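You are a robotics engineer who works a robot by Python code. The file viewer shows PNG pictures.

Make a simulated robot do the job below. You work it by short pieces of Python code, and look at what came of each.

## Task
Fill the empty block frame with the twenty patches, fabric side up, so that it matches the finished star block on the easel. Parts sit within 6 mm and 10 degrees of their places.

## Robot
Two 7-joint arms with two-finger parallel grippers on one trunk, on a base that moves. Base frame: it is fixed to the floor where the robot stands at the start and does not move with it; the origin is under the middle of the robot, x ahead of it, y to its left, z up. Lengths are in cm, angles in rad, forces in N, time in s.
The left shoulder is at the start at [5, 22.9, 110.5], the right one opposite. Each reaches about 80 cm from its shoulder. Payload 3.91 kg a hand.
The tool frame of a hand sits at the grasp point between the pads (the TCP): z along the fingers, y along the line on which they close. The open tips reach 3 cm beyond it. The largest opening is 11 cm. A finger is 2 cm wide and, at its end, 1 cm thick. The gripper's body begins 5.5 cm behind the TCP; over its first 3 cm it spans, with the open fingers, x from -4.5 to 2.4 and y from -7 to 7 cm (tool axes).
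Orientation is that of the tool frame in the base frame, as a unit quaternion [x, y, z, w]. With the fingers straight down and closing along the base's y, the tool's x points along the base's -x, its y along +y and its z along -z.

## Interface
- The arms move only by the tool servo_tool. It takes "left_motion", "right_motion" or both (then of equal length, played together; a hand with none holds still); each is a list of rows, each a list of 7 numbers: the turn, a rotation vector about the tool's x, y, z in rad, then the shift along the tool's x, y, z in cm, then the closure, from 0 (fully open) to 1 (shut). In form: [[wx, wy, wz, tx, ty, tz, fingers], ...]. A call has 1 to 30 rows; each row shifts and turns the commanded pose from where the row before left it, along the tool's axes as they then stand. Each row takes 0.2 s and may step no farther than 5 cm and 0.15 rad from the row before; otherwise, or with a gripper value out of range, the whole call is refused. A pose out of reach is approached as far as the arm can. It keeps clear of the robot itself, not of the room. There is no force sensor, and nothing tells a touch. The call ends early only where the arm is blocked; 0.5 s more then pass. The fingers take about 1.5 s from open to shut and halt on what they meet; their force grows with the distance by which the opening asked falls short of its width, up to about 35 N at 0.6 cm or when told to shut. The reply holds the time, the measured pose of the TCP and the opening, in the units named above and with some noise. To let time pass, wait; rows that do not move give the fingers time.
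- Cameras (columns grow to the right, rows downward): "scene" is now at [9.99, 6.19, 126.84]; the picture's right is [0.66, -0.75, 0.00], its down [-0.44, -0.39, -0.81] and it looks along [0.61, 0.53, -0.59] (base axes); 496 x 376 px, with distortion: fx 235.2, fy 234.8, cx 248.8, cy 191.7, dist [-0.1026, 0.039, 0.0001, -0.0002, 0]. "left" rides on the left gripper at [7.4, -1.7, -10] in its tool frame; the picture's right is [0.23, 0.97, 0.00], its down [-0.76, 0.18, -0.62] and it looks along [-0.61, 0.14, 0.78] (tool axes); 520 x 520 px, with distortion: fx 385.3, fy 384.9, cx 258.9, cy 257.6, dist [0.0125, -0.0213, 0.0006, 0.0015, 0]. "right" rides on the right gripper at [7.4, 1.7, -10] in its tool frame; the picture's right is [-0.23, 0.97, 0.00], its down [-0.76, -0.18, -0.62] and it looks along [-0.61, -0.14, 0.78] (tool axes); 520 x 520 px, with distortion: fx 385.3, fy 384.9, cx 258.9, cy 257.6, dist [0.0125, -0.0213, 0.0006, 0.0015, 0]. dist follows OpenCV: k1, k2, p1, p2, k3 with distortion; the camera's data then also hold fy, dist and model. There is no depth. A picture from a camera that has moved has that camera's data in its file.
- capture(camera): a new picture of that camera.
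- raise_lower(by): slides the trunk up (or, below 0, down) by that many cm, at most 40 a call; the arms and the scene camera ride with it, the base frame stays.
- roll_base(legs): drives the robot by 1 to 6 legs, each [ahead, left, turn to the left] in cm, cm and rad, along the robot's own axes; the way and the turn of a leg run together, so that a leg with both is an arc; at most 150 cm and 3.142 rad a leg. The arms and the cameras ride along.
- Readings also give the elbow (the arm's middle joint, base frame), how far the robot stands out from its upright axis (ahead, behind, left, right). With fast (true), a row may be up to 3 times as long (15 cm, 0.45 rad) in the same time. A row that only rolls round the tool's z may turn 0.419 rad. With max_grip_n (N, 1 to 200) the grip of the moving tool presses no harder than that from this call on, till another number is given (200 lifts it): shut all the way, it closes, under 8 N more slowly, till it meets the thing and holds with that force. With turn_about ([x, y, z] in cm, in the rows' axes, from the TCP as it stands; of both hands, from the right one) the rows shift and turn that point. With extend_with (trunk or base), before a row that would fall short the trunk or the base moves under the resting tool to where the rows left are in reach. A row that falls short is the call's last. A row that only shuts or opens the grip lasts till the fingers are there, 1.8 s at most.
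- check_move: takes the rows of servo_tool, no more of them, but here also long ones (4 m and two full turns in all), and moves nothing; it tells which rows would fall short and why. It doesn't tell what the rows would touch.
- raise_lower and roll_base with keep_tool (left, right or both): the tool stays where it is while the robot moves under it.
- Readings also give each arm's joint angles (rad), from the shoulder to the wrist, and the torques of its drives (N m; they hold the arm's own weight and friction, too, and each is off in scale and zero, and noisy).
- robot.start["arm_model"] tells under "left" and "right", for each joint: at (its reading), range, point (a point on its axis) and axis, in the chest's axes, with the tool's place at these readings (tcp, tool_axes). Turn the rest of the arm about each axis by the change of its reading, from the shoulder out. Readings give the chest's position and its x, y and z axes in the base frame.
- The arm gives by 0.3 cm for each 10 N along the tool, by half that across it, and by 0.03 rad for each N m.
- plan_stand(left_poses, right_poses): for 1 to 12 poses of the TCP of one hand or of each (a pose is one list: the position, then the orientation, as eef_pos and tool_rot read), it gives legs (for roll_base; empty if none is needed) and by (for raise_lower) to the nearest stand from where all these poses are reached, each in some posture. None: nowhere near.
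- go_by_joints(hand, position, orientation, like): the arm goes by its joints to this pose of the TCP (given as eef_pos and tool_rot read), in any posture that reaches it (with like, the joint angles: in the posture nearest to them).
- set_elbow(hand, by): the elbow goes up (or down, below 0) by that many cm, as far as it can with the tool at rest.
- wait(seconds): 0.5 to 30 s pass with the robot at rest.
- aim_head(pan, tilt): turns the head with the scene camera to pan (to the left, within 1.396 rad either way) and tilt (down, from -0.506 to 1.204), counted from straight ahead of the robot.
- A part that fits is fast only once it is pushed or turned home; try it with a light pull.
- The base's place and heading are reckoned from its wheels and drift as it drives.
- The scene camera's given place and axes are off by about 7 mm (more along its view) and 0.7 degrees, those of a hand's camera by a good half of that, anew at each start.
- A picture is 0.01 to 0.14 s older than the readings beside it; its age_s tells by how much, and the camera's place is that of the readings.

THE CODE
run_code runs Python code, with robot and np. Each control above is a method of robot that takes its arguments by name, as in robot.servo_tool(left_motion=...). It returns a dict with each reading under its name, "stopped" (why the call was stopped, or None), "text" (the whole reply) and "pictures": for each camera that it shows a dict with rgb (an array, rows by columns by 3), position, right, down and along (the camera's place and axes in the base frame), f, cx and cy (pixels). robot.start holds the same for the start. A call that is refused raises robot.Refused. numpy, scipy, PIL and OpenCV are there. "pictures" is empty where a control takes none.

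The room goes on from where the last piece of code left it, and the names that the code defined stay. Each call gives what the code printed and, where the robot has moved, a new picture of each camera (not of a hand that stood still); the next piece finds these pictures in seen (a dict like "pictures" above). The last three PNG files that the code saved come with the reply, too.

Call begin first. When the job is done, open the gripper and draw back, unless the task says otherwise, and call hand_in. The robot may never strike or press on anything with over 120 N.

Request:
begin()

```text
The code runs in /workdir/runs/start0.
t: 0.0
left_eef_pos: [37.48, 42.59, 116.73]
left_tool_rot: [-0.001, 1.0, -0.001, 0.0]
left_opening: 10.99
left_joint angles: [-0.086, 2.208, 0.346, 1.59, 2.22, -1.751, 0.223]
left_joint torques: [7.83, 8.95, 5.9, -3.14, -0.15, 0.16, 0.19]
left_elbow: [8.67, 47.21, 129.08]
right_eef_pos: [28.51, 4.11, 108.66]
right_tool_rot: [0.0, 1.0, -0.001, 0.0]
right_opening: 10.99
right_joint angles: [1.73, 0.058, -1.136, 1.859, -1.274, 1.941, -1.248]
right_joint torques: [11.39, 1.46, 3.7, -0.2, -0.08, 0.1, -0.08]
right_elbow: [35.58, -22.66, 116.39]
trunk travel left (down, up): [-32.5, 17.8]
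robot x, y, heading: [-0.14, 0.05, -0.0]
stands out: [41.9, 29.5, 54.2, 29.5]
chest position: [0.04, 0.01, 110.45]
chest axes: [[1.0, 0.0, 0.0], [0.0, 1.0, 0.0], [0.0, 0.0, 1.0]]
head pan, tilt: [0.721, 0.632]
at 0 s; pictures: scene, right, left
```

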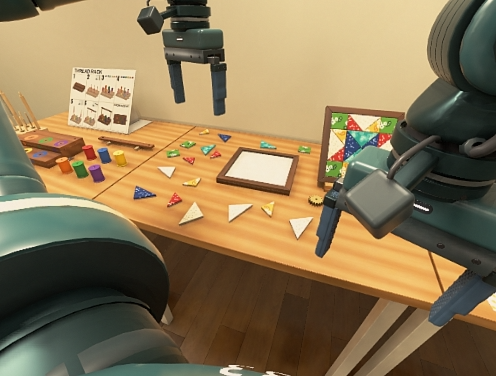

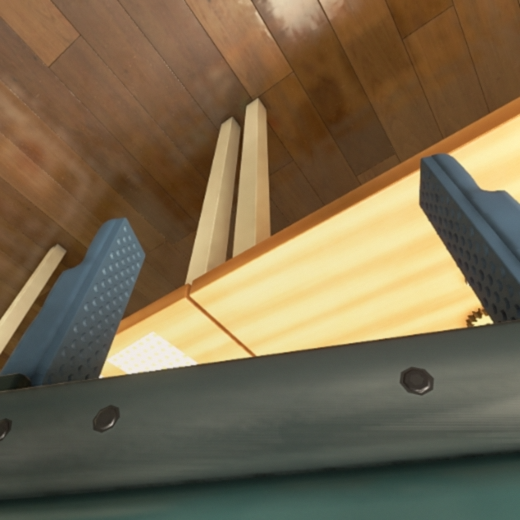

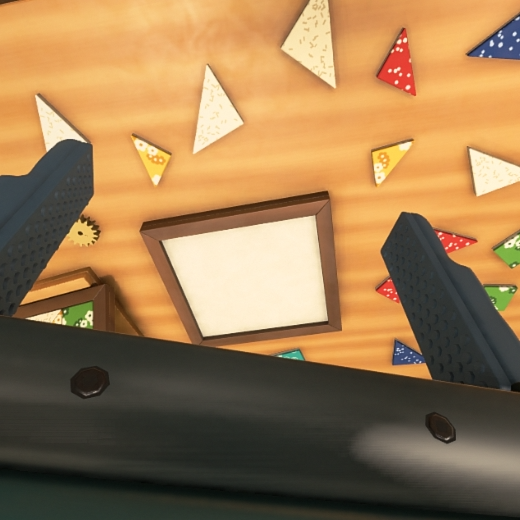

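```python
import pprint, os
s=robot.start
for k,v in s.items():
    if k=='pictures':
        for c,p in v.items():
            print(c,{kk:(vv if kk!='rgb' else vv.shape) for kk,vv in p.items()})
    else: print(k, v)
print(os.listdir('.'))
print([m for m in dir(robot) if not m.startswith('_')])
from PIL import Image
Image.fromarray(s['pictures']['scene']['rgb']).resize((1488,1128),Image.LANCZOS).save('a.png')
```

```text
stopped None
text t: 0.0
left_eef_pos: [37.48, 42.59, 116.73]
left_tool_rot: [-0.001, 1.0, -0.001, 0.0]
left_opening: 10.99
left_joint angles: [-0.086, 2.208, 0.346, 1.59, 2.22, -1.751, 0.223]
left_joint torques: [7.83, 8.95, 5.9, -3.14, -0.15, 0.16, 0.19]
left_elbow: [8.67, 47.21, 129.08]
right_eef_pos: [28.51, 4.11, 108.66]
right_tool_rot: [0.0, 1.0, -0.001, 0.0]
right_opening: 10.99
right_joint angles: [1.73, 0.058, -1.136, 1.859, -1.274, 1.941, -1.248]
right_joint torques: [11.39, 1.46, 3.7, -0.2, -0.08, 0.1, -0.08]
right_elbow: [35.58, -22.66, 116.39]
trunk travel left (down, up): [-32.5, 17.8]
robot x, y, heading: [-0.14, 0.05, -0.0]
stands out: [41.9, 29.5, 54.2, 29.5]
chest position: [0.04, 0.01, 110.45]
chest axes: [[1.0, 0.0, 0.0], [0.0, 1.0, 0.0], [0.0, 0.0, 1.0]]
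head pan, tilt: [0.721, 0.632]
t 0.0
left_eef_pos [37.48, 42.59, 116.73]
left_tool_rot [-0.001, 1.0, -0.001, 0.0]
left_opening 10.99
left_joint angles [-0.086, 2.208, 0.346, 1.59, 2.22, -1.751, 0.223]
left_joint torques [7.83, 8.95, 5.9, -3.14, -0.15, 0.16, 0.19]
left_elbow [8.67, 47.21, 129.08]
right_eef_pos [28.51, 4.11, 108.66]
right_tool_rot [0.0, 1.0, -0.001, 0.0]
right_opening 10.99
right_joint angles [1.73, 0.058, -1.136, 1.859, -1.274, 1.941, -1.248]
right_joint torques [11.39, 1.46, 3.7, -0.2, -0.08, 0.1, -0.08]
right_elbow [35.58, -22.66, 116.39]
trunk travel left (down, up) [-32.5, 17.8]
robot x, y, heading [-0.14, 0.05, -0.0]
stands out [41.9, 29.5, 54.2, 29.5]
chest position [0.04, 0.01, 110.45]
chest axes [[1.0, 0.0, 0.0], [0.0, 1.0, 0.0], [0.0, 0.0, 1.0]]
head pan, tilt [0.721, 0.632]
scene {'position': array([  9.99,   6.19, 126.84]), 'right': array([ 0.6594, -0.7518,  0.    ]), 'down': array([-0.4444, -0.3898, -0.8066]), 'along': array([ 0.6064,  0.5318, -0.5911]), 'f': 235.2, 'cx': 248.8, 'cy': 191.7, 'fy': 234.8, 'dist': array([-1.026e-01,  3.900e-02,  1.000e-04, -2.000e-04,  0.000e+00]), 'model': 'radial', 'age_s': 0.033, 'rgb': (376, 496, 3)}
right {'position': array([ 21.31,   5.74, 118.6 ]), 'right': array([0.2255, 0.9742, 0.0014]), 'down': array([ 0.7616, -0.1771,  0.6232]), 'along': array([ 0.6074, -0.1395, -0.782 ]), 'f': 385.3, 'cx': 258.9, 'cy': 257.6, 'fy': 384.9, 'dist': array([ 0.0125, -0.0213,  0.0006,  0.0015,  0.    ]), 'model': 'radial', 'age_s': 0.043, 'rgb': (520, 520, 3)}
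left {'position': array([ 30.03,  40.65, 126.83]), 'right': array([-2.299e-01,  9.732e-01, -8.000e-04]), 'down': array([0.7608, 0.1802, 0.6234]), 'along': array([ 0.6069,  0.1426, -0.7819]), 'f': 385.3, 'cx': 258.9, 'cy': 257.6, 'fy': 384.9, 'dist': array([ 0.0125, -0.0213,  0.0006,  0.0015,  0.    ]), 'model': 'radial', 'age_s': 0.024, 'rgb': (520, 520, 3)}
arm_model {'left': {'at': [-0.08535, 2.20697, 0.34575, 1.58982, 2.22093, -1.75109, 0.22305], 'range': [[-1.15192, 2.96706], [-0.40143, 2.56563], [-2.56563, 2.56563], [0.03491, 2.51327], [-2.86234, 2.86234], [-2.00713, 2.00713], [-3.00197, 3.00197]], 'point': [[5.0, 16.46, 0.0], [5.0, 22.9, 0.0], [5.47, 30.38, 5.51], [8.49, 47.43, 18.73], [17.84, 46.95, 21.65], [37.42, 42.54, 25.33], [37.42, 42.54, 19.83]], 'axis': [[0.0, -1.0, 0.0], [0.9964, 0.0, -0.0853], [-0.0507, -0.8044, -0.592], [0.273, 0.559, -0.7829], [-0.9595, 0.2166, -0.18], [-0.2201, -0.9755, -0.0002], [-0.0008, 0.0, 1.0]], 'slides': [False, False, False, False, False, False, False], 'tcp': [37.43, 42.54, 6.33], 'tool_axes': [[-1.0, -0.0011, -0.0008], [-0.0011, 1.0, 0.0], [0.0008, 0.0, -1.0]]}, 'right': {'at': [1.73032, 0.05707, -1.13621, 1.85895, -1.27409, 1.94046, -1.24843], 'range': [[-1.15192, 2.96706], [-0.40143, 2.56563], [-2.56563, 2.56563], [0.03491, 2.51327], [-2.86234, 2.86234], [-2.00713, 2.00713], [-3.00197, 3.00197]], 'point': [[5.0, -16.46, 0.0], [5.0, -22.9, 0.0], [14.17, -23.43, 1.47], [35.52, -22.85, 5.76], [34.57, -13.96, 9.78], [28.55, 4.08, 17.15], [28.55, 4.08, 11.65]], 'axis': [[0.0, -1.0, 0.0], [0.1588, 0.0, -0.9873], [0.9857, -0.057, 0.1586], [-0.1678, -0.4204, 0.8917], [-0.2953, 0.8844, 0.3614], [-0.9485, -0.3168, 0.0], [-0.0001, 0.0001, -1.0]], 'slides': [False, False, False, False, False, False, False], 'tcp': [28.54, 4.08, -1.85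], 'tool_axes': [[-1.0, 0.0001, 0.0001], [0.0001, 1.0, 0.0001], [-0.0001, 0.0001, -1.0]]}}
['now.json', '.link', '.new', '.mark', '.shown', 'printed.txt', 'pics']
['Refused', 'start']
at 0 s; pictures: a.png
```

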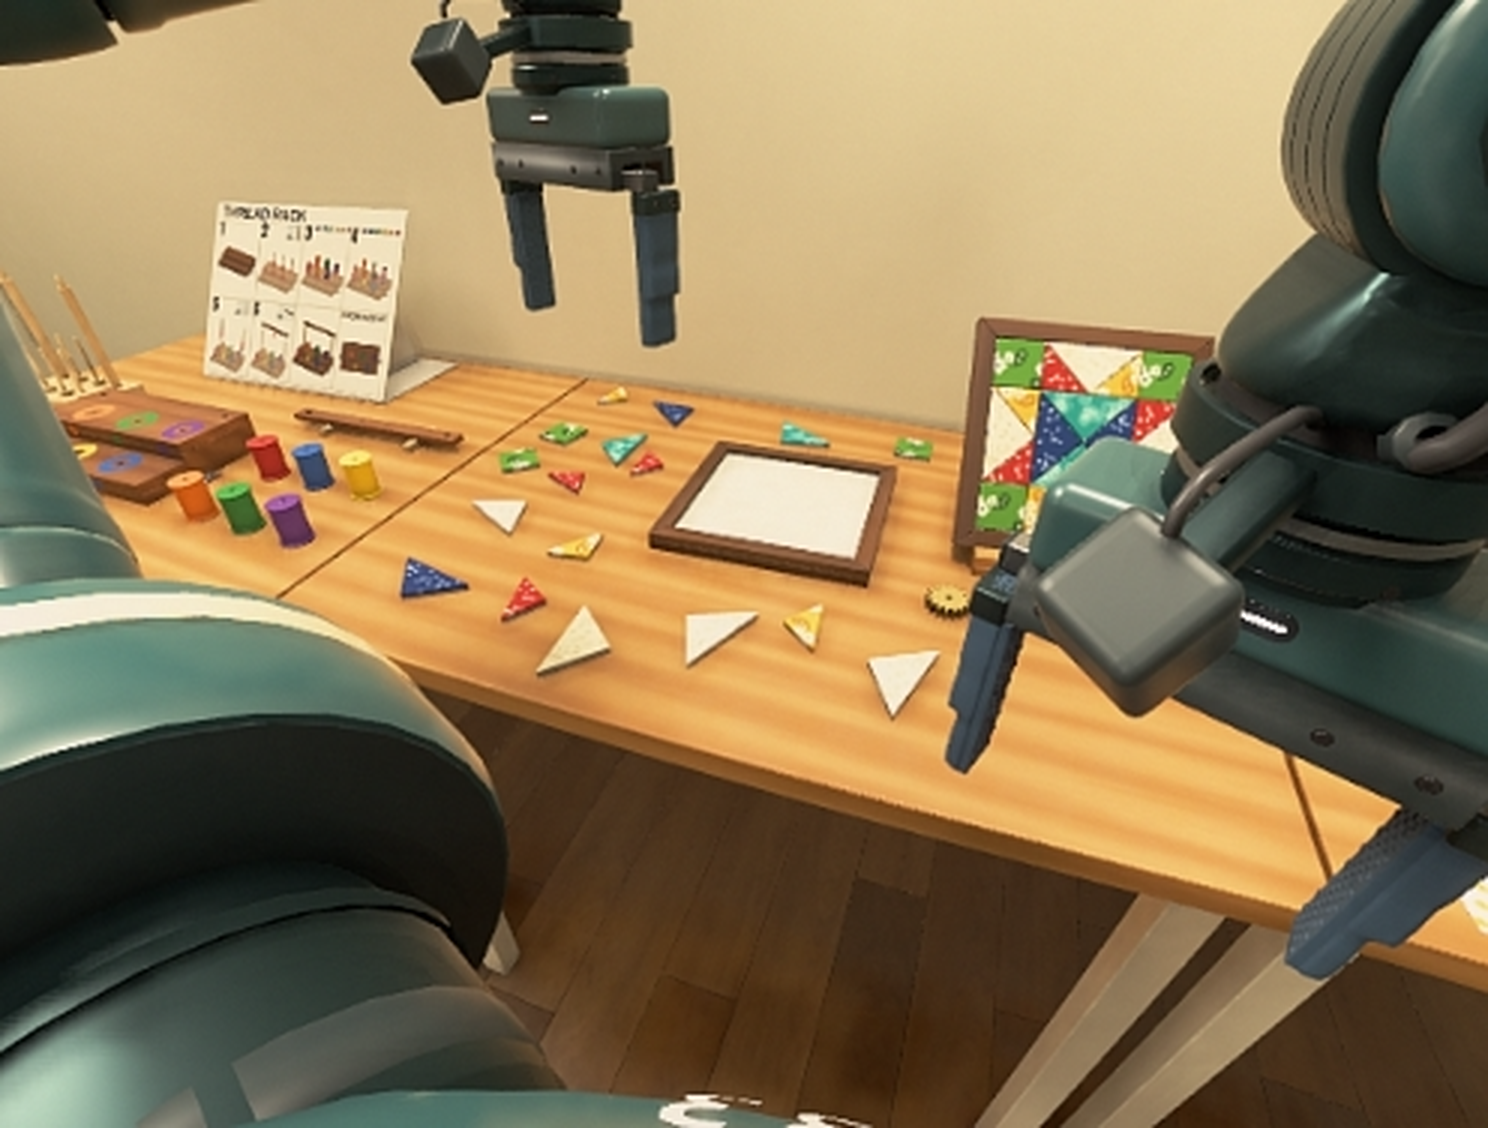

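```python
import cv2, time
from scipy.spatial.transform import Rotation as Rot
from PIL import Image, ImageDraw
np.set_printoptions(precision=3,suppress=True,linewidth=150)
def Kof(p): return np.array([[p['f'],0,p['cx']],[0,p.get('fy',p['f']),p['cy']],[0,0,1.]])
def Rof(p): return np.array([p['right'],p['down'],p['along']],float)  # world->cam
def rays(p,uv):
    uv=np.array(uv,float).reshape(-1,1,2)
    n=cv2.undistortPointsIter(uv,Kof(p),np.array(p['dist'],float),None,None,(3,50,1e-9)).reshape(-1,2)
    d=np.c_[n,np.ones(len(n))]@Rof(p)
    return d/np.linalg.norm(d,axis=1,keepdims=True)
def onplane(p,uv,z):
    d=rays(p,uv); o=np.array(p['position'],float)
    return o+d*((z-o[2])/d[:,2])[:,None]
def proj(p,P):
    P=np.array(P,float).reshape(-1,3)
    c=(P-np.array(p['position']))@Rof(p).T
    x=c[:,0]/c[:,2]; y=c[:,1]/c[:,2]
    k1,k2,p1,p2,k3=p['dist']; r2=x*x+y*y
    rad=1+k1*r2+k2*r2*r2+k3*r2**3
    xd=x*rad+2*p1*x*y+p2*(r2+2*x*x); yd=y*rad+p1*(r2+2*y*y)+2*p2*x*y
    uv=np.c_[p['f']*xd+p['cx'],p.get('fy',p['f'])*yd+p['cy']]
    uv[(c[:,2]<=0)|(r2>3)]=-1e4
    return uv
def tri(obs):
    A=np.zeros((3,3));b=np.zeros(3);L=[]
    for p,uv in obs:
        d=rays(p,[uv])[0];o=np.array(p['position']);M=np.eye(3)-np.outer(d,d);A+=M;b+=M@o;L.append((M,o))
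    X=np.linalg.solve(A,b)
    return X,[np.linalg.norm(M@(X-o)) for M,o in L]
S=robot.start['pictures']
for a,b in [((649,533),(330,198)),((868,570),(141,231)),((897,467),(192,345)),((717,441),(341,329)),((893,716),(37,94)),((686,665),(208,64)),((758,613),(194,153))]:
    print(tri([(S['scene'],(np.array(a)+.5)/3-.5),(S['left'],b)]))
print(onplane(S['scene'],np.array([[430,675],[1200,895]])/3,75))
```

```text
(array([49.555, 53.894, 87.696]), [np.float64(0.3872619234432552), np.float64(0.38726192344326965)])
(array([58.618, 33.075, 88.228]), [np.float64(0.5588817024191806), np.float64(0.5588817024191609)])
(array([77.73 , 41.677, 88.863]), [np.float64(0.5743871356739745), np.float64(0.5743871356739523)])
(array([69.378, 62.716, 88.494]), [np.float64(0.6402376628234762), np.float64(0.6402376628234729)])
(array([45.495, 21.943, 86.689]), [np.float64(0.4880655092521343), np.float64(0.4880655092521359)])
(array([39.077, 38.005, 86.464]), [np.float64(0.38266760142025835), np.float64(0.3826676014202765)])
(array([48.146, 37.88 , 86.636]), [np.float64(0.43530086674344287), np.float64(0.4353008667434306)])
[[27.555 66.216 75.   ]
 [54.58  -2.566 75.   ]]
at 0 s; pictures: none, as the robot has not moved
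```

```python
def ortho(p,z,c,half,ppc=20,ang=0.):
    # top view: image up = direction ang (base), image left = ang+90deg
    hx,hy=(half,half) if np.isscalar(half) else half
    W=int(2*hy*ppc);H=int(2*hx*ppc)
    u,v=np.meshgrid(np.arange(W),np.arange(H))
    a=(H/2-v)/ppc; b=(W/2-u)/ppc
    X=c[0]+a*np.cos(ang)-b*np.sin(ang); Y=c[1]+a*np.sin(ang)+b*np.cos(ang)
    uv=proj(p,np.c_[X.ravel(),Y.ravel(),np.full(X.size,z)]).astype(np.float32)
    return cv2.remap(p['rgb'],uv[:,0].reshape(H,W),uv[:,1].reshape(H,W),cv2.INTER_CUBIC)
def grid(img,c,ppc,ang=0.,step=5):
    im=Image.fromarray(img);d=ImageDraw.Draw(im);H,W=img.shape[:2]
    R=max(H,W)/ppc
    for x in np.arange(np.floor((c[0]-R)/step)*step,c[0]+R,step):
        for y in np.arange(np.floor((c[1]-R)/step)*step,c[1]+R,step):
            dx,dy=x-c[0],y-c[1]
            a=dx*np.cos(ang)+dy*np.sin(ang);b=-dx*np.sin(ang)+dy*np.cos(ang)
            u=W/2-b*ppc;v=H/2-a*ppc
            d.ellipse([u-1.5,v-1.5,u+1.5,v+1.5],fill=(0,0,0))
            if x%(2*step)==0 and y%(2*step)==0: d.text((u+3,v),f'{x:.0f},{y:.0f}',fill=(0,0,0))
    return im
grid(ortho(S['scene'],86.5,(55,45),(45,60),10),(55,45),10).save('a.png')
grid(ortho(S['left'],86.5,(55,45),(45,60),10),(55,45),10).save('b.png')
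```

```text
at 0 s; pictures: a.png, b.png
```

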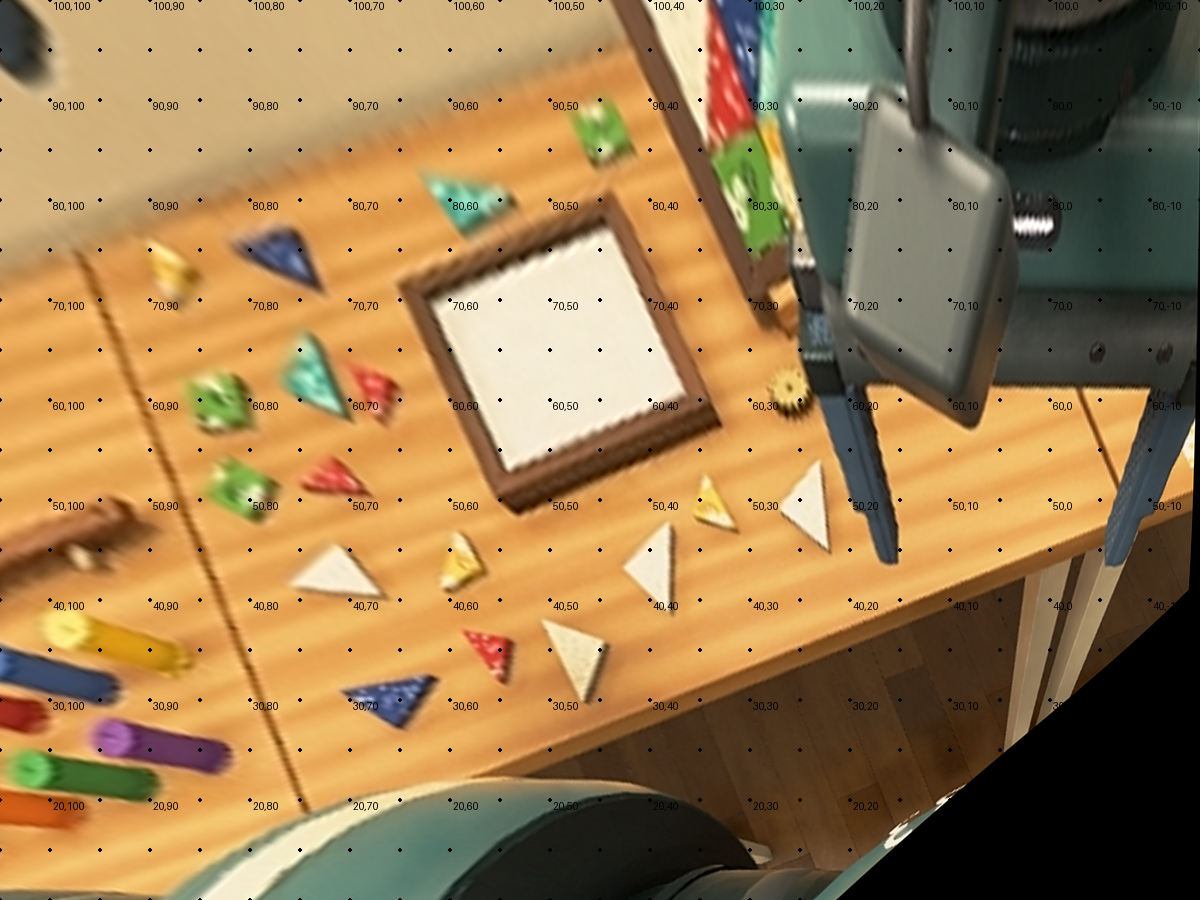

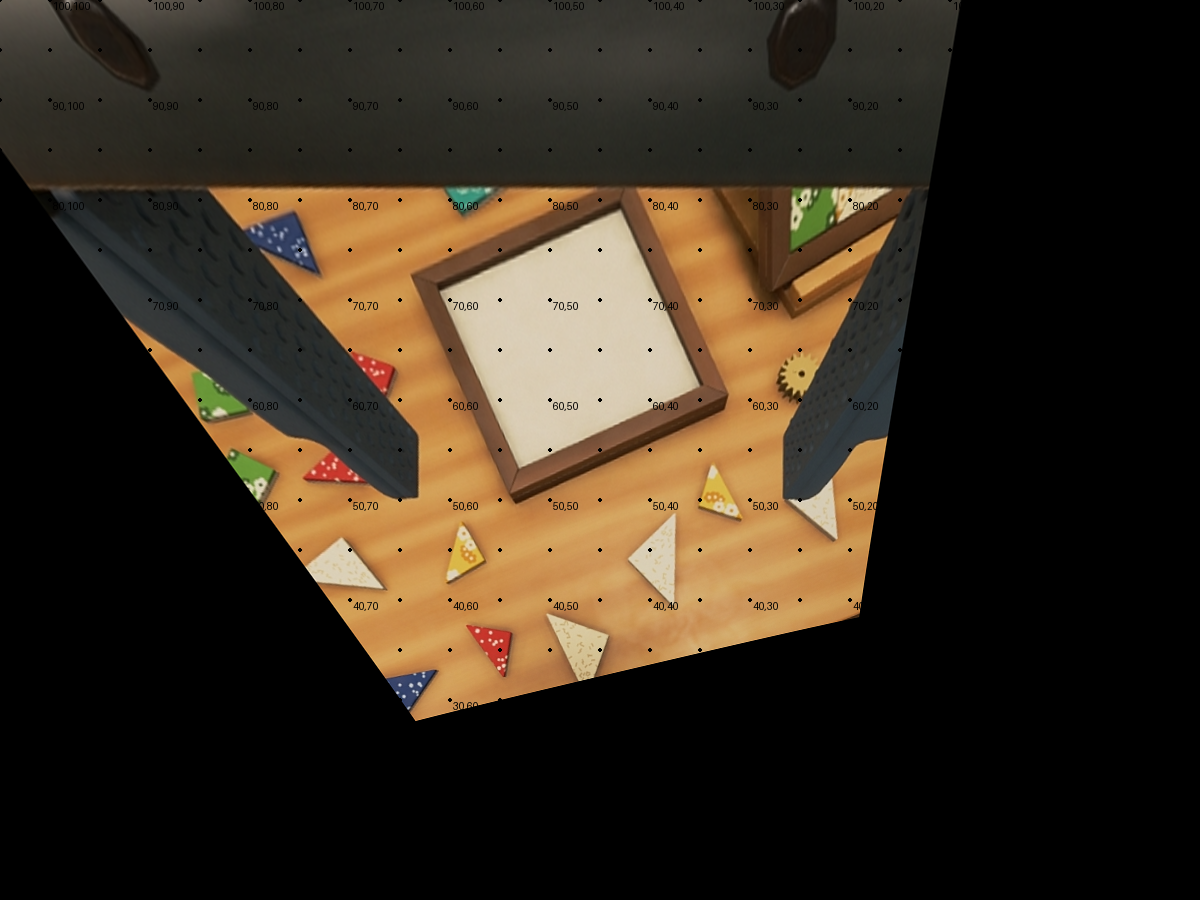

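```python
ST=dict(robot.start)
def upd(r):
    global ST
    for k,v in r.items():
        if k!='pictures': ST[k]=v
    if r.get('stopped'): print('STOPPED:',r['stopped'])
    return r
def pose(h): return np.array(ST[h+'_eef_pos'],float),Rot.from_quat(ST[h+'_tool_rot'])
def mosaic(ims,cols,name,scale=1):
    ims=[np.array(i) for i in ims]
    H=max(i.shape[0] for i in ims);W=max(i.shape[1] for i in ims)
    rows=(len(ims)+cols-1)//cols
    M=np.zeros((rows*H,cols*W,3),np.uint8)
    for k,i in enumerate(ims): M[k//cols*H:k//cols*H+i.shape[0],k%cols*W:k%cols*W+i.shape[1]]=i
    im=Image.fromarray(M)
    if scale!=1: im=im.resize((int(im.width*scale),int(im.height*scale)),Image.LANCZOS)
    im.save(name)
P=[]
for pan,tilt in [(1.3,0.6),(0.4,1.2),(-0.5,0.6),(-0.2,1.1)]:
    r=upd(robot.aim_head(pan=pan,tilt=tilt)); print(r['pictures'].keys())
    P.append(r['pictures']['scene'])
print(r['text'])
mosaic([p['rgb'] for p in P],2,'a.png',1.5)
```

```text
dict_keys([])
Traceback (most recent call last):
  File "code4", line 22, in <module>
    P.append(r['pictures']['scene'])
             ~~~~~~~~~~~~~^^^^^^^^^
KeyError: 'scene'
at 1 s; pictures: scene
```

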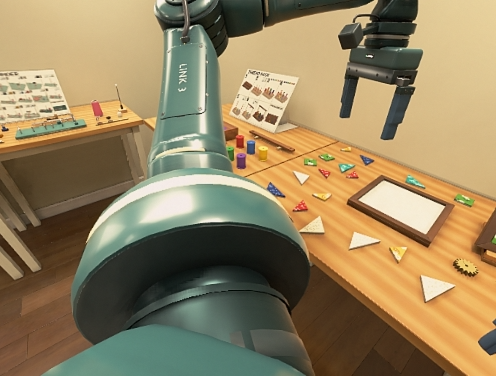

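```python
def cap(c):
    r=robot.capture(camera=c); upd(r); p=r['pictures'][c]
    if c!='scene': p['tp'],p['tr']=pose(c)
    return p
P=[]
for pan,tilt in [(0.4,1.2),(-0.5,0.6),(-0.6,1.2),(0.3,0.5)]:
    r=upd(robot.aim_head(pan=pan,tilt=tilt))
    P.append(cap('scene'))
print(ST['text'])
mosaic([p['rgb'] for p in P],2,'a.png',1.5)
```

```text
taken
at 8 s; pictures: scene, a.png
```

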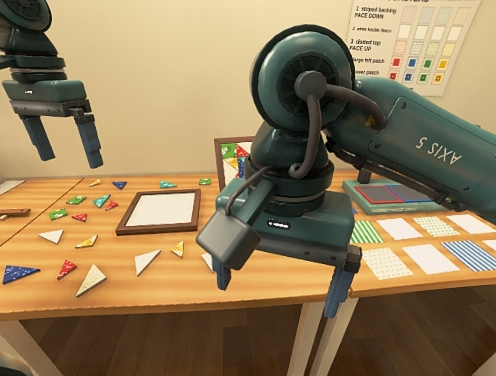

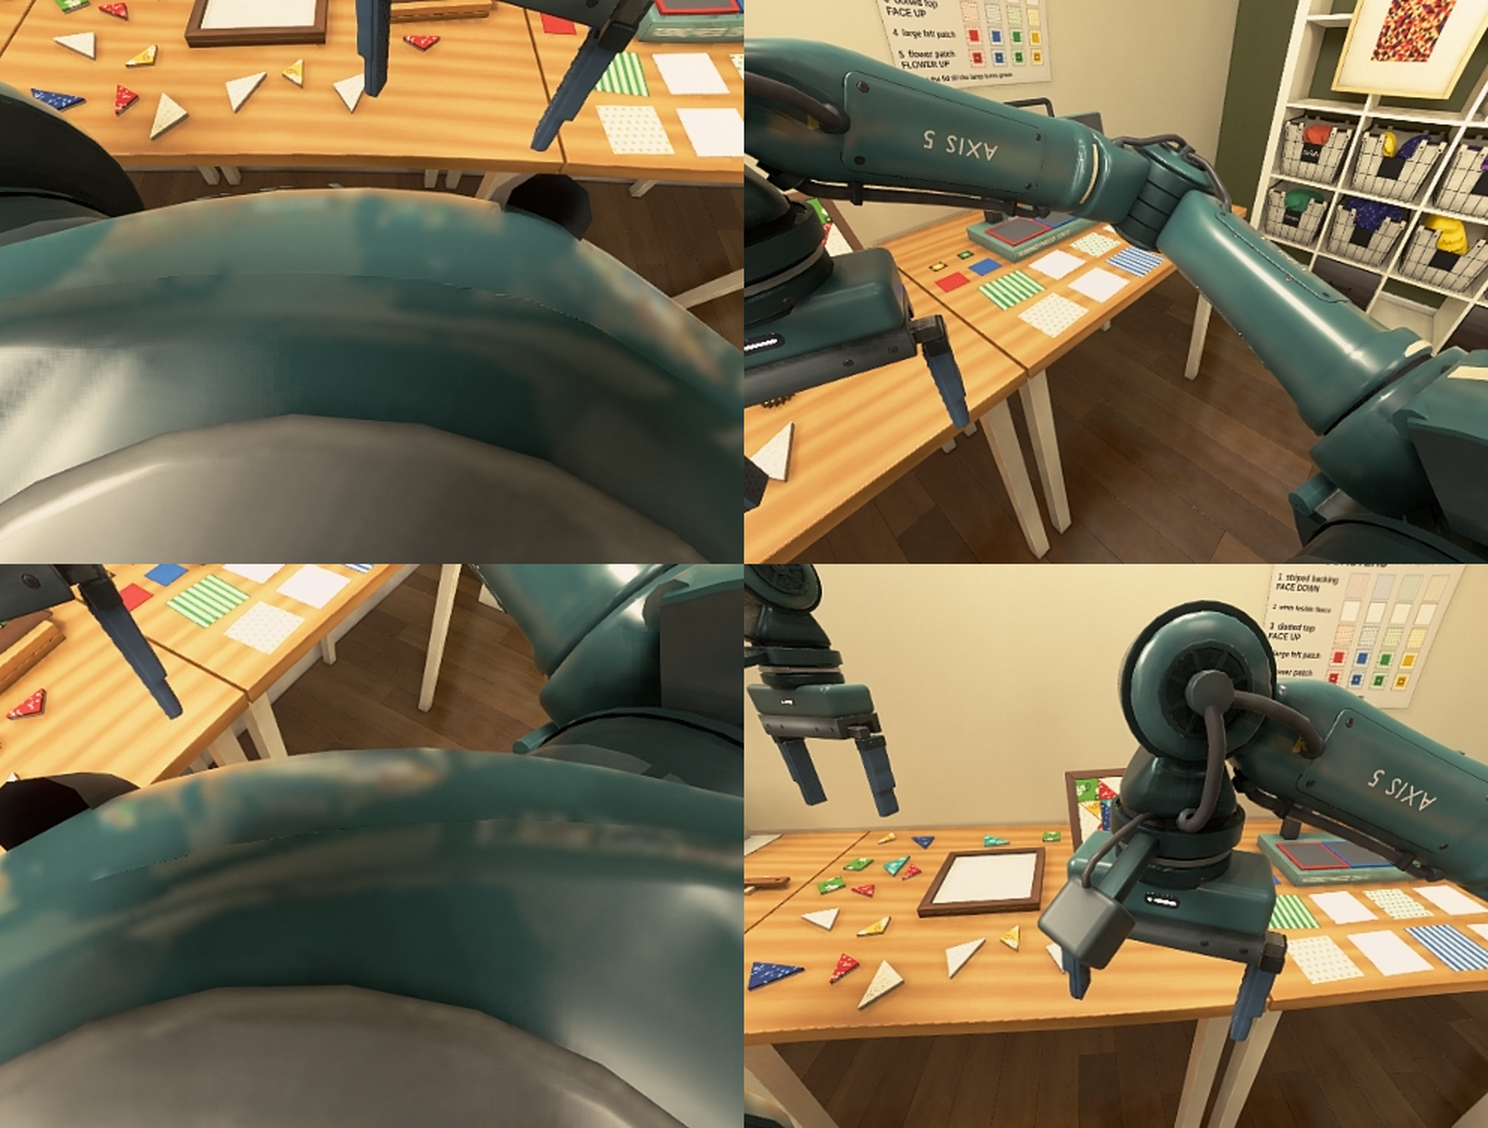

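```python
GR={'left':0.,'right':0.}
def rows_between(p0,R0,p1,R1,g0,g1,step=4.0,astep=0.13,nmin=1):
    rv=(R0.inv()*R1).as_rotvec()
    n=max(nmin,int(np.ceil(np.linalg.norm(p1-p0)/step)),int(np.ceil(np.linalg.norm(rv)/astep)))
    rows=[];R=R0
    for i in range(n):
        t=R.inv().apply((p1-p0)/n)
        rows.append([*(rv/n),*t,g0+(g1-g0)*(i+1)/n])
        R=R*Rot.from_rotvec(rv/n)
    return [[float(x) for x in r] for r in rows]
def move(h,p=None,R=None,g=None,step=4.0,astep=0.13,nmin=1,verbose=False,**kw):
    p0,R0=pose(h)
    p=p0 if p is None else np.array(p,float); R=R0 if R is None else R
    g=GR[h] if g is None else g
    rows=rows_between(p0,R0,p,R,g,g,step,astep,nmin)
    for i in range(0,len(rows),30):
        r=upd(robot.servo_tool(**{h+'_motion':rows[i:i+30]},**kw))
        GR[h]=g
        if r['stopped']: break
    p1,R1=pose(h)
    e=p1-p; ea=np.linalg.norm((R.inv()*R1).as_rotvec())
    if verbose or np.linalg.norm(e)>0.4 or ea>0.03: print('move',h,'at',p1,'err',e,'ang %.3f'%ea,'open',ST[h+'_opening'])
    return r
def down(yaw,tilt=0.,roll=0.):
    # yaw 0: tool x=-X, y=+Y. tilt>0: fingers point back (toward camera side), camera looks more straight down
    return Rot.from_euler('z',yaw)*Rot.from_quat([0,1,0,0])*Rot.from_euler('y',tilt)*Rot.from_euler('x',roll)
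r=move('right',[30,-30,112],down(0),verbose=True)
print(r['text'],r['pictures'].keys())
upd(robot.aim_head(pan=0.45,tilt=0.55))
p=cap('scene');Image.fromarray(p['rgb']).resize((1488,1128),Image.LANCZOS).save('a.png')
```

```text
move right at [ 29.96 -30.03 111.94] err [-0.04 -0.03 -0.06] ang 0.000 open 10.99
t: 9.9
left_eef_pos: [37.49, 42.61, 116.73]
left_tool_rot: [-0.001, 1.0, -0.001, 0.0]
left_opening: 10.99
left_joint angles: [-0.086, 2.213, 0.349, 1.58, 2.225, -1.758, 0.218]
left_joint torques: [7.99, 8.75, 5.57, -2.86, -0.13, 0.25, 0.25]
left_elbow: [8.45, 47.1, 128.9]
right_eef_pos: [29.96, -30.03, 111.94]
right_tool_rot: [0.0, 1.0, 0.0, 0.0]
right_opening: 10.99
right_joint angles: [2.168, 1.246, -1.463, 2.121, -1.012, 2.019, -2.128]
right_joint torques: [6.74, -4.12, 2.83, -1.05, -0.15, 0.12, -0.02]
right_elbow: [14.75, -51.9, 117.29]
right joints allow a turn about the tool's z of: [5.236, -0.873]
trunk travel left (down, up): [-32.5, 17.8]
robot x, y, heading: [-0.14, 0.05, -0.0]
stands out: [41.9, 29.5, 54.1, 58.0]
chest position: [-0.06, -0.03, 110.21]
chest axes: [[1.0, 0.0, -0.0001], [0.0, 1.0, -0.0001], [0.0001, 0.0001, 1.0]]
head pan, tilt: [0.3, 0.497] dict_keys([])
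at 11 s; pictures: scene, right, a.png
```

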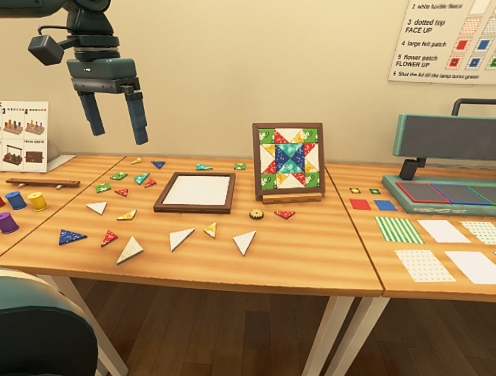

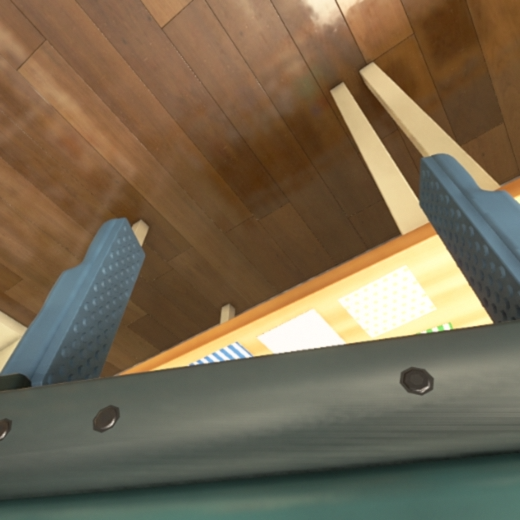

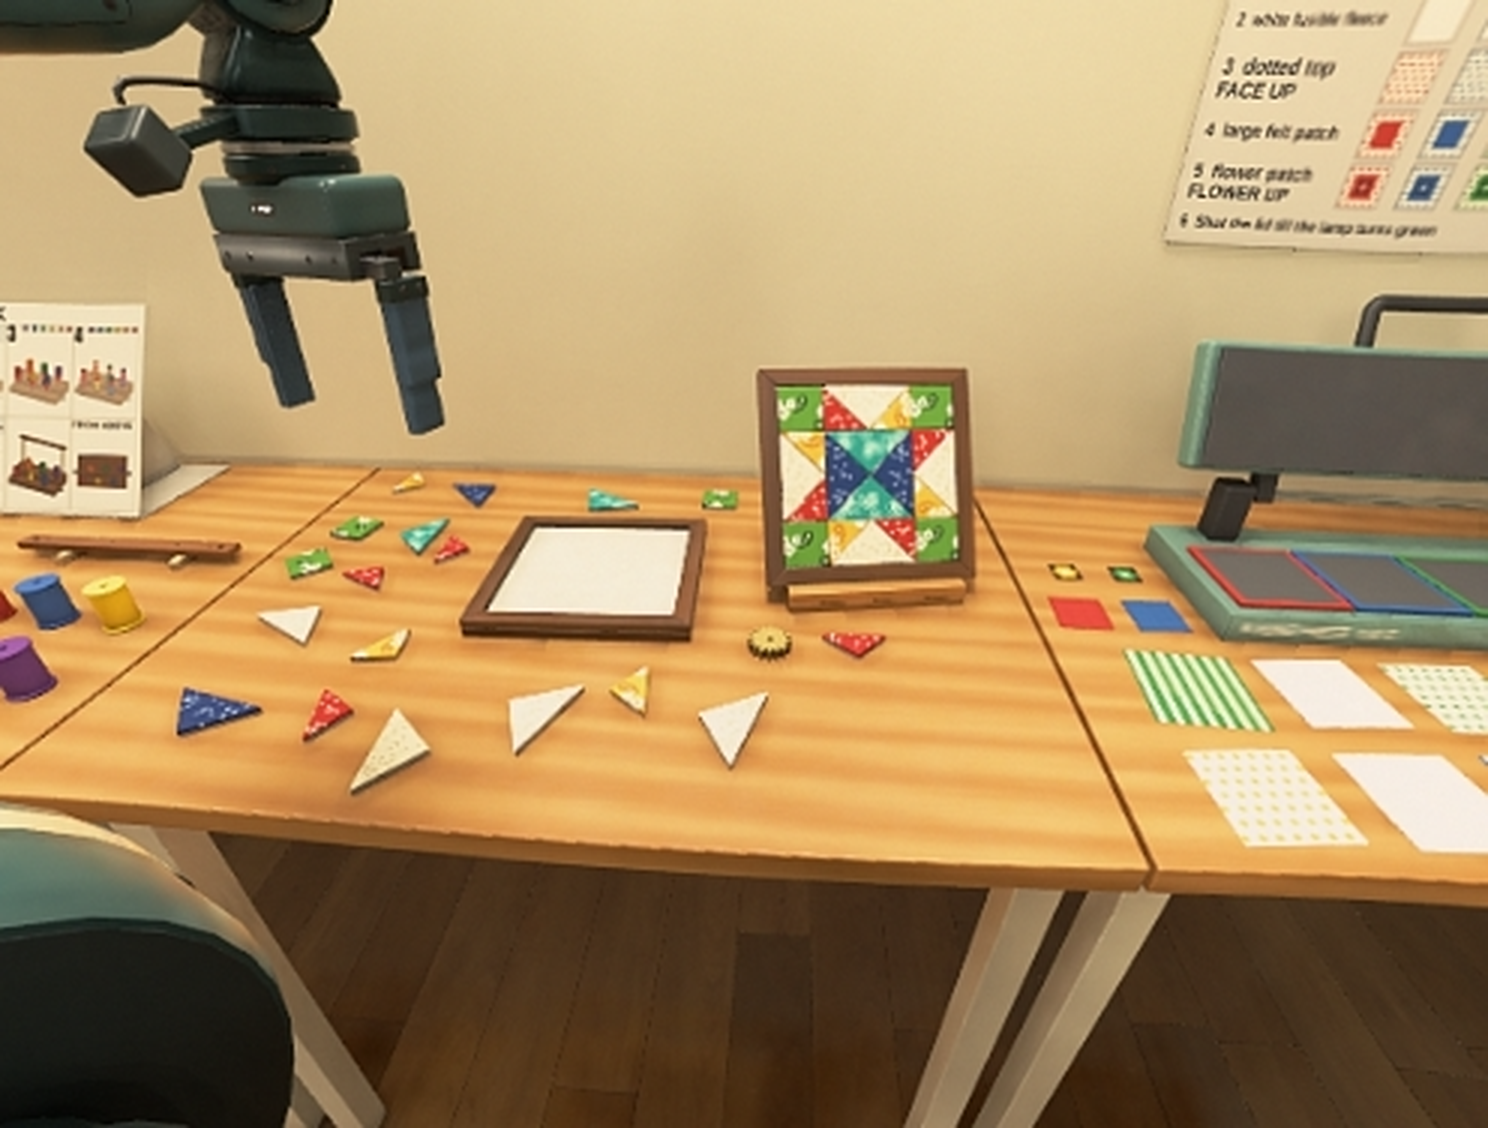

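```python
def spin(h,dyaw,g=None):
    # turn about the tool z (yaw positive = ccw from above when pointing down)
    g=GR[h] if g is None else g
    n=int(np.ceil(abs(dyaw)/0.35))
    return upd(robot.servo_tool(**{h+'_motion':[[0,0,-dyaw/n,0,0,0,g]]*n}))
print(onplane(p,np.array([[365,1125]])/3,0), onplane(seen['right'],[[338,88],[368,68]],0))
print('edge',onplane(p,np.array([[0,797],[600,840],[1145,868],[378,468],[975,490]])/3,86.2))
move('right',[25,-50,112])
spin('right',-4.2)
p2=cap('right')
print(ST['right_tool_rot'])
```

```text
[[24.644 76.579  0.   ]] [[ 59.594 -12.666   0.   ]
 [ 56.05   -3.65    0.   ]]
edge [[ 17.65   70.904  86.2  ]
 [ 35.701  27.132  86.2  ]
 [ 49.397  -7.814  86.2  ]
 [ 76.064  98.259  86.2  ]
 [106.909  14.253  86.2  ]]
move right at [ 28.68 -36.55 111.73] err [ 3.68 13.45 -0.27] ang 0.002 open 10.99
[0.864, -0.504, 0.001, -0.003]
at 15 s; pictures: scene, right
```

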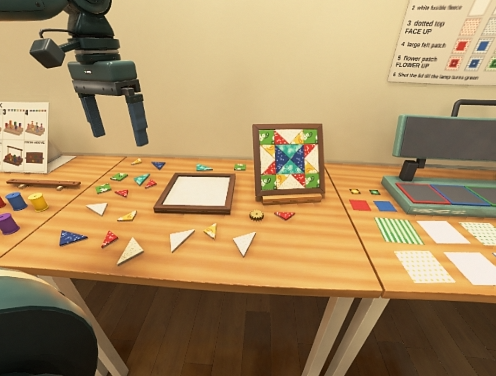

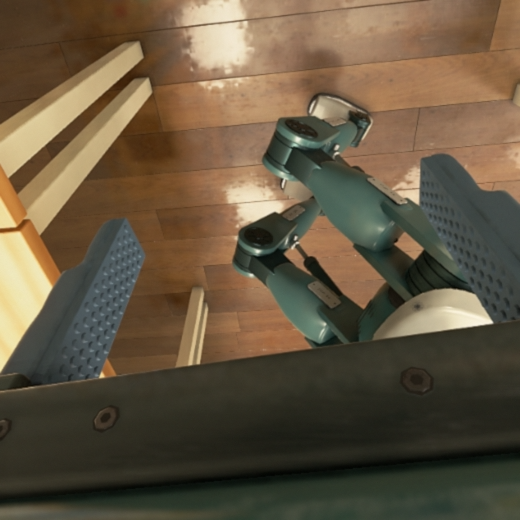

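```python
def move(h,p=None,R=None,g=None,step=4.0,astep=0.13,nmin=1,verbose=False,**kw):
    p0,R0=pose(h)
    p=p0 if p is None else np.array(p,float); R=R0 if R is None else R
    g=GR[h] if g is None else g
    rows=rows_between(p0,R0,p,R,g,g,step,astep,nmin)
    for i in range(0,len(rows),30):
        r=upd(robot.servo_tool(**{h+'_motion':rows[i:i+30]},**kw))
        GR[h]=g
        if r['stopped']: break
    p1,R1=pose(h)
    e=p1-p; ea=np.linalg.norm((R.inv()*R1).as_rotvec())
    bad=np.linalg.norm(e)>0.6 or ea>0.04
    if verbose or bad: print('move',h,'at',p1,'err',e,'ang %.3f'%ea,'open',ST[h+'_opening'])
    if bad: print([l for l in r['text'].split('\n') if not l.startswith(('left_','right_','chest','head','robot x','stands','trunk tr','t:'))], ST[h+'_joint angles'])
    r['ok']=not bad
    return r
r=move('right',[20,-42,108],down(np.radians(100),-0.45),verbose=True)
p2=cap('right');print(r['text'])
Image.fromarray(p2['rgb']).resize((1040,1040),Image.LANCZOS).save('a.png')
print(p2['position'],p2['along'])
```

```text
move right at [ 28.65 -36.55 111.74] err [8.65 5.45 3.74] ang 0.562 open 10.99
['right hand out of reach, approached as far as the arm can: row 1 (row 1: joint 1, 6 at its end (1 is at the shoulder); short by 2.3 cm and 0.105 rad)', "right joints allow a turn about the tool's z of: [1.222, -4.712]"] [2.93, 1.398, -2.274, 2.096, -1.054, 2.014, 1.794]
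t: 15.5
left_eef_pos: [37.48, 42.59, 116.73]
left_tool_rot: [-0.001, 1.0, -0.001, 0.0]
left_opening: 10.99
left_joint angles: [-0.086, 2.208, 0.346, 1.59, 2.222, -1.751, 0.223]
left_joint torques: [7.91, 8.98, 5.86, -3.2, -0.13, 0.14, 0.25]
left_elbow: [8.46, 47.56, 129.21]
right_eef_pos: [28.65, -36.55, 111.74]
right_tool_rot: [0.864, -0.503, 0.001, -0.003]
right_opening: 10.99
right_joint angles: [2.93, 1.398, -2.274, 2.096, -1.054, 2.014, 1.794]
right_joint torques: [5.18, -9.04, 2.68, -1.28, -0.07, 0.12, -0.1]
right_elbow: [7.66, -53.27, 116.95]
right hand out of reach, approached as far as the arm can: row 1 (row 1: joint 1, 6 at its end (1 is at the shoulder); short by 2.3 cm and 0.105 rad)
right joints allow a turn about the tool's z of: [1.222, -4.712]
trunk travel left (down, up): [-32.5, 17.8]
robot x, y, heading: [-0.14, 0.05, -0.0]
stands out: [41.9, 29.5, 54.2, 59.8]
chest position: [-0.01, -0.01, 110.52]
chest axes: [[1.0, 0.0, 0.0], [0.0, 1.0, 0.0], [0.0, 0.0, 1.0]]
head pan, tilt: [0.449, 0.55]
[ 30.67 -43.77 121.81] [-0.173  0.599 -0.782]
at 16 s; pictures: scene, a.png
```

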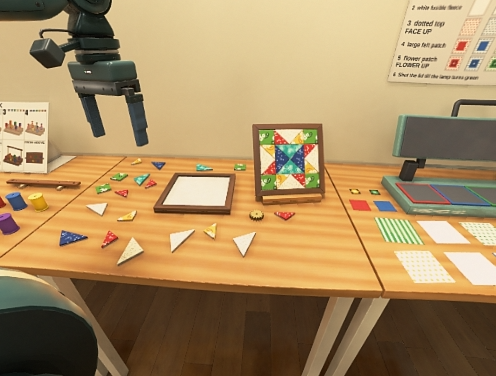

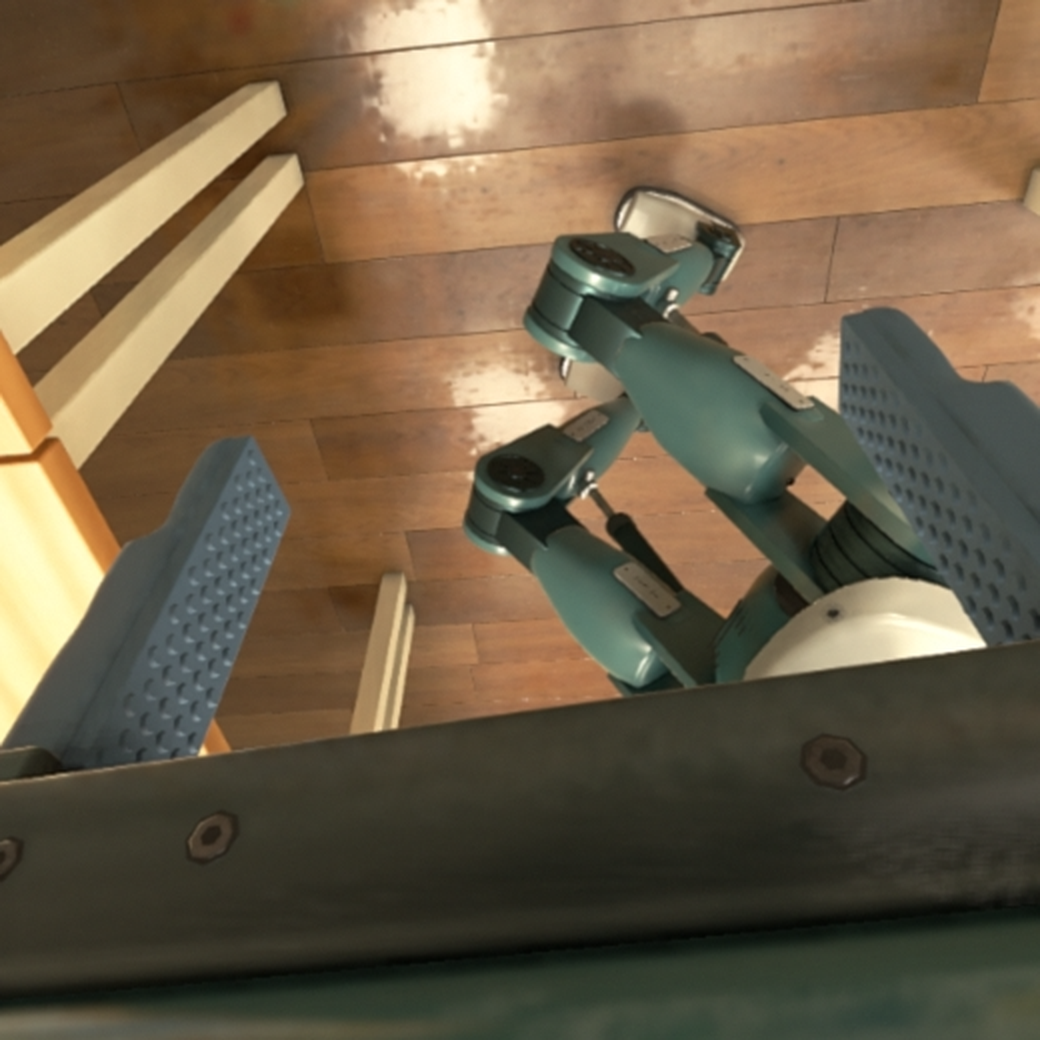

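```python
AM=robot.start['arm_model']
def fk(h,q,full=False):
    m=AM[h];R=np.eye(3);t=np.zeros(3);pts=[];axs=[]
    for i in range(7):
        a=np.array(m['axis'][i]);a=a/np.linalg.norm(a);p=np.array(m['point'][i])
        pts.append(R@p+t);axs.append(R@a)
        Ri=Rot.from_rotvec(a*(q[i]-m['at'][i])).as_matrix()
        t=t+R@(p-Ri@p);R=R@Ri
    P=R@np.array(m['tcp'])+t; RR=R@np.array(m['tool_axes']).T
    return (P,RR,np.array(pts),np.array(axs)) if full else (P,RR)
print(fk('right',ST['right_joint angles'])[0]+ST['chest position'],ST['right_eef_pos'],Rot.from_matrix(fk('right',ST['right_joint angles'])[1]).as_quat())
r=upd(robot.raise_lower(by=15));print(r['text'])
r=move('right',[28,-38,112],down(np.radians(120),0),verbose=True)
r=move('right',[20,-42,112],down(np.radians(100),-0.45),verbose=True)
p2=cap('right')
Image.fromarray(p2['rgb']).resize((1040,1040),Image.LANCZOS).save('a.png')
print(p2['position'],p2['along'])
```

```text
[ 28.604 -36.486 111.84 ] [28.65, -36.55, 111.74] [ 0.864 -0.503  0.001 -0.003]
t: 17.9
left_eef_pos: [37.42, 42.58, 131.81]
left_tool_rot: [-0.001, 1.0, -0.001, 0.0]
left_opening: 10.99
left_joint angles: [-0.086, 2.208, 0.347, 1.587, 2.222, -1.754, 0.222]
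left_joint torques: [7.51, 9.22, 5.89, -3.28, -0.07, 0.11, 0.24]
left_elbow: [8.35, 47.47, 144.16]
right_eef_pos: [28.59, -36.65, 126.78]
right_tool_rot: [0.864, -0.503, 0.001, -0.003]
right_opening: 10.99
right_joint angles: [2.972, 1.389, -2.32, 2.091, -1.049, 2.009, 1.787]
right_joint torques: [5.84, -9.16, 2.98, -1.41, -0.02, 0.19, -0.09]
right_elbow: [7.77, -52.87, 132.03]
trunk travel left (down, up): [-47.5, 2.8]
robot x, y, heading: [-0.14, 0.05, -0.0]
stands out: [41.9, 29.5, 54.2, 59.8]
chest position: [0.06, -0.11, 125.28]
chest axes: [[1.0, 0.0, -0.0001], [0.0, 1.0, 0.0], [0.0001, 0.0, 1.0]]
head pan, tilt: [0.449, 0.55]
move right at [ 27.87 -37.86 112.  ] err [-0.13  0.14  0.  ] ang 0.008 open 10.99
move right at [ 20.12 -42.25 111.94] err [ 0.12 -0.25 -0.06] ang 0.003 open 10.99
[ 20.38 -53.25 117.75] [-0.014  0.899 -0.438]
at 21 s; pictures: scene, right, left, a.png
```

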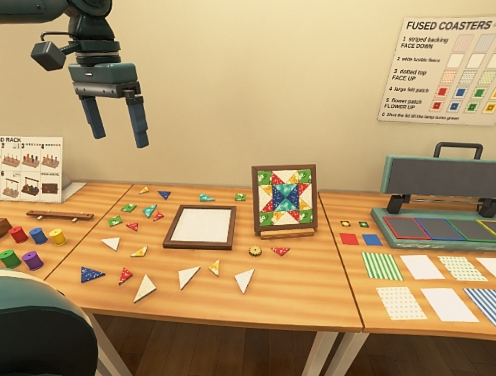

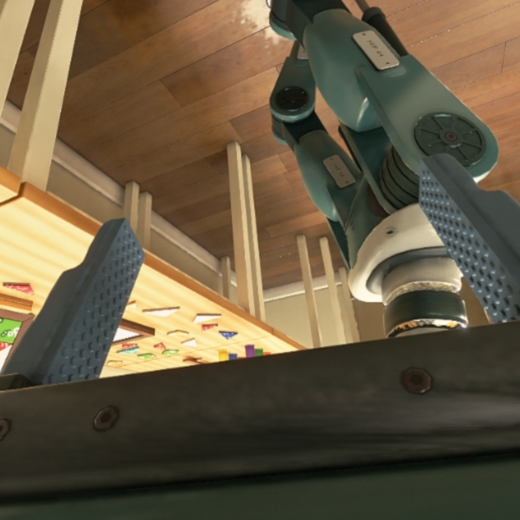

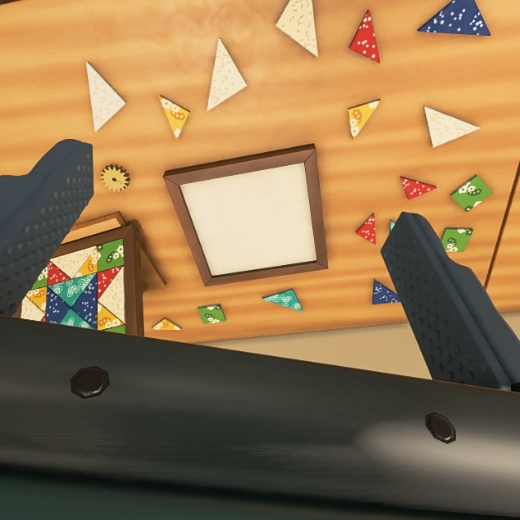

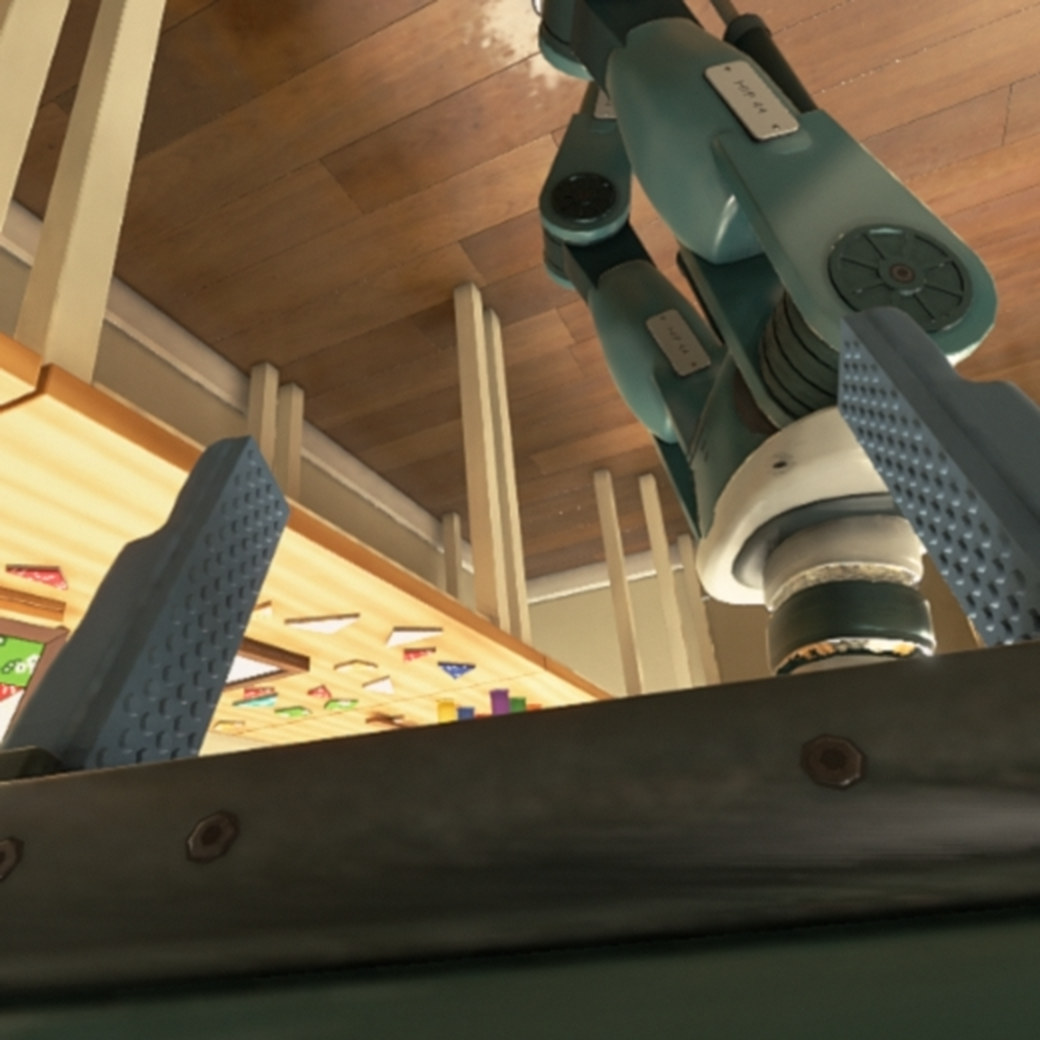

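```python
def ony(p,uv,y):
    d=rays(p,uv); o=np.array(p['position'],float)
    return o+d*((y-o[1])/d[:,1])[:,None]
print(ony(p2,np.array([[697,565],[705,600],[770,620],[930,620],[740,470]])/2,0))
print(ony(p2,np.array([[540,200],[590,310],[620,400]])/2,10))
print(ony(p2,np.array([[540,20],[610,110],[680,240],[900,272]])/2,-12))
grid(ortho(seen['left'],86.5,(65,45),(45,60),10),(65,45),10).save('b.png')
r=move('right',[28,-38,112],down(np.radians(120),0),verbose=True)
spin('right',4.2);print(ST['right_joint angles'])
```

```text
[[  6.824   0.     97.404]
 [  6.797   0.    100.15 ]
 [  2.553   0.    102.123]
 [ -8.525   0.    103.316]
 [  1.932   0.     89.89 ]]
[[13.03  10.    47.572]
 [ 9.604 10.    64.102]
 [ 8.25  10.    75.615]]
[[ 13.229 -12.     50.511]
 [  9.003 -12.     62.881]
 [  6.143 -12.     77.267]
 [ -8.122 -12.     82.152]]
move right at [ 28.07 -37.74 112.01] err [0.07 0.26 0.01] ang 0.006 open 10.99
[1.782, 1.691, -1.543, 2.325, -1.426, 1.759, -2.513]
at 25 s; pictures: scene, right, b.png
```

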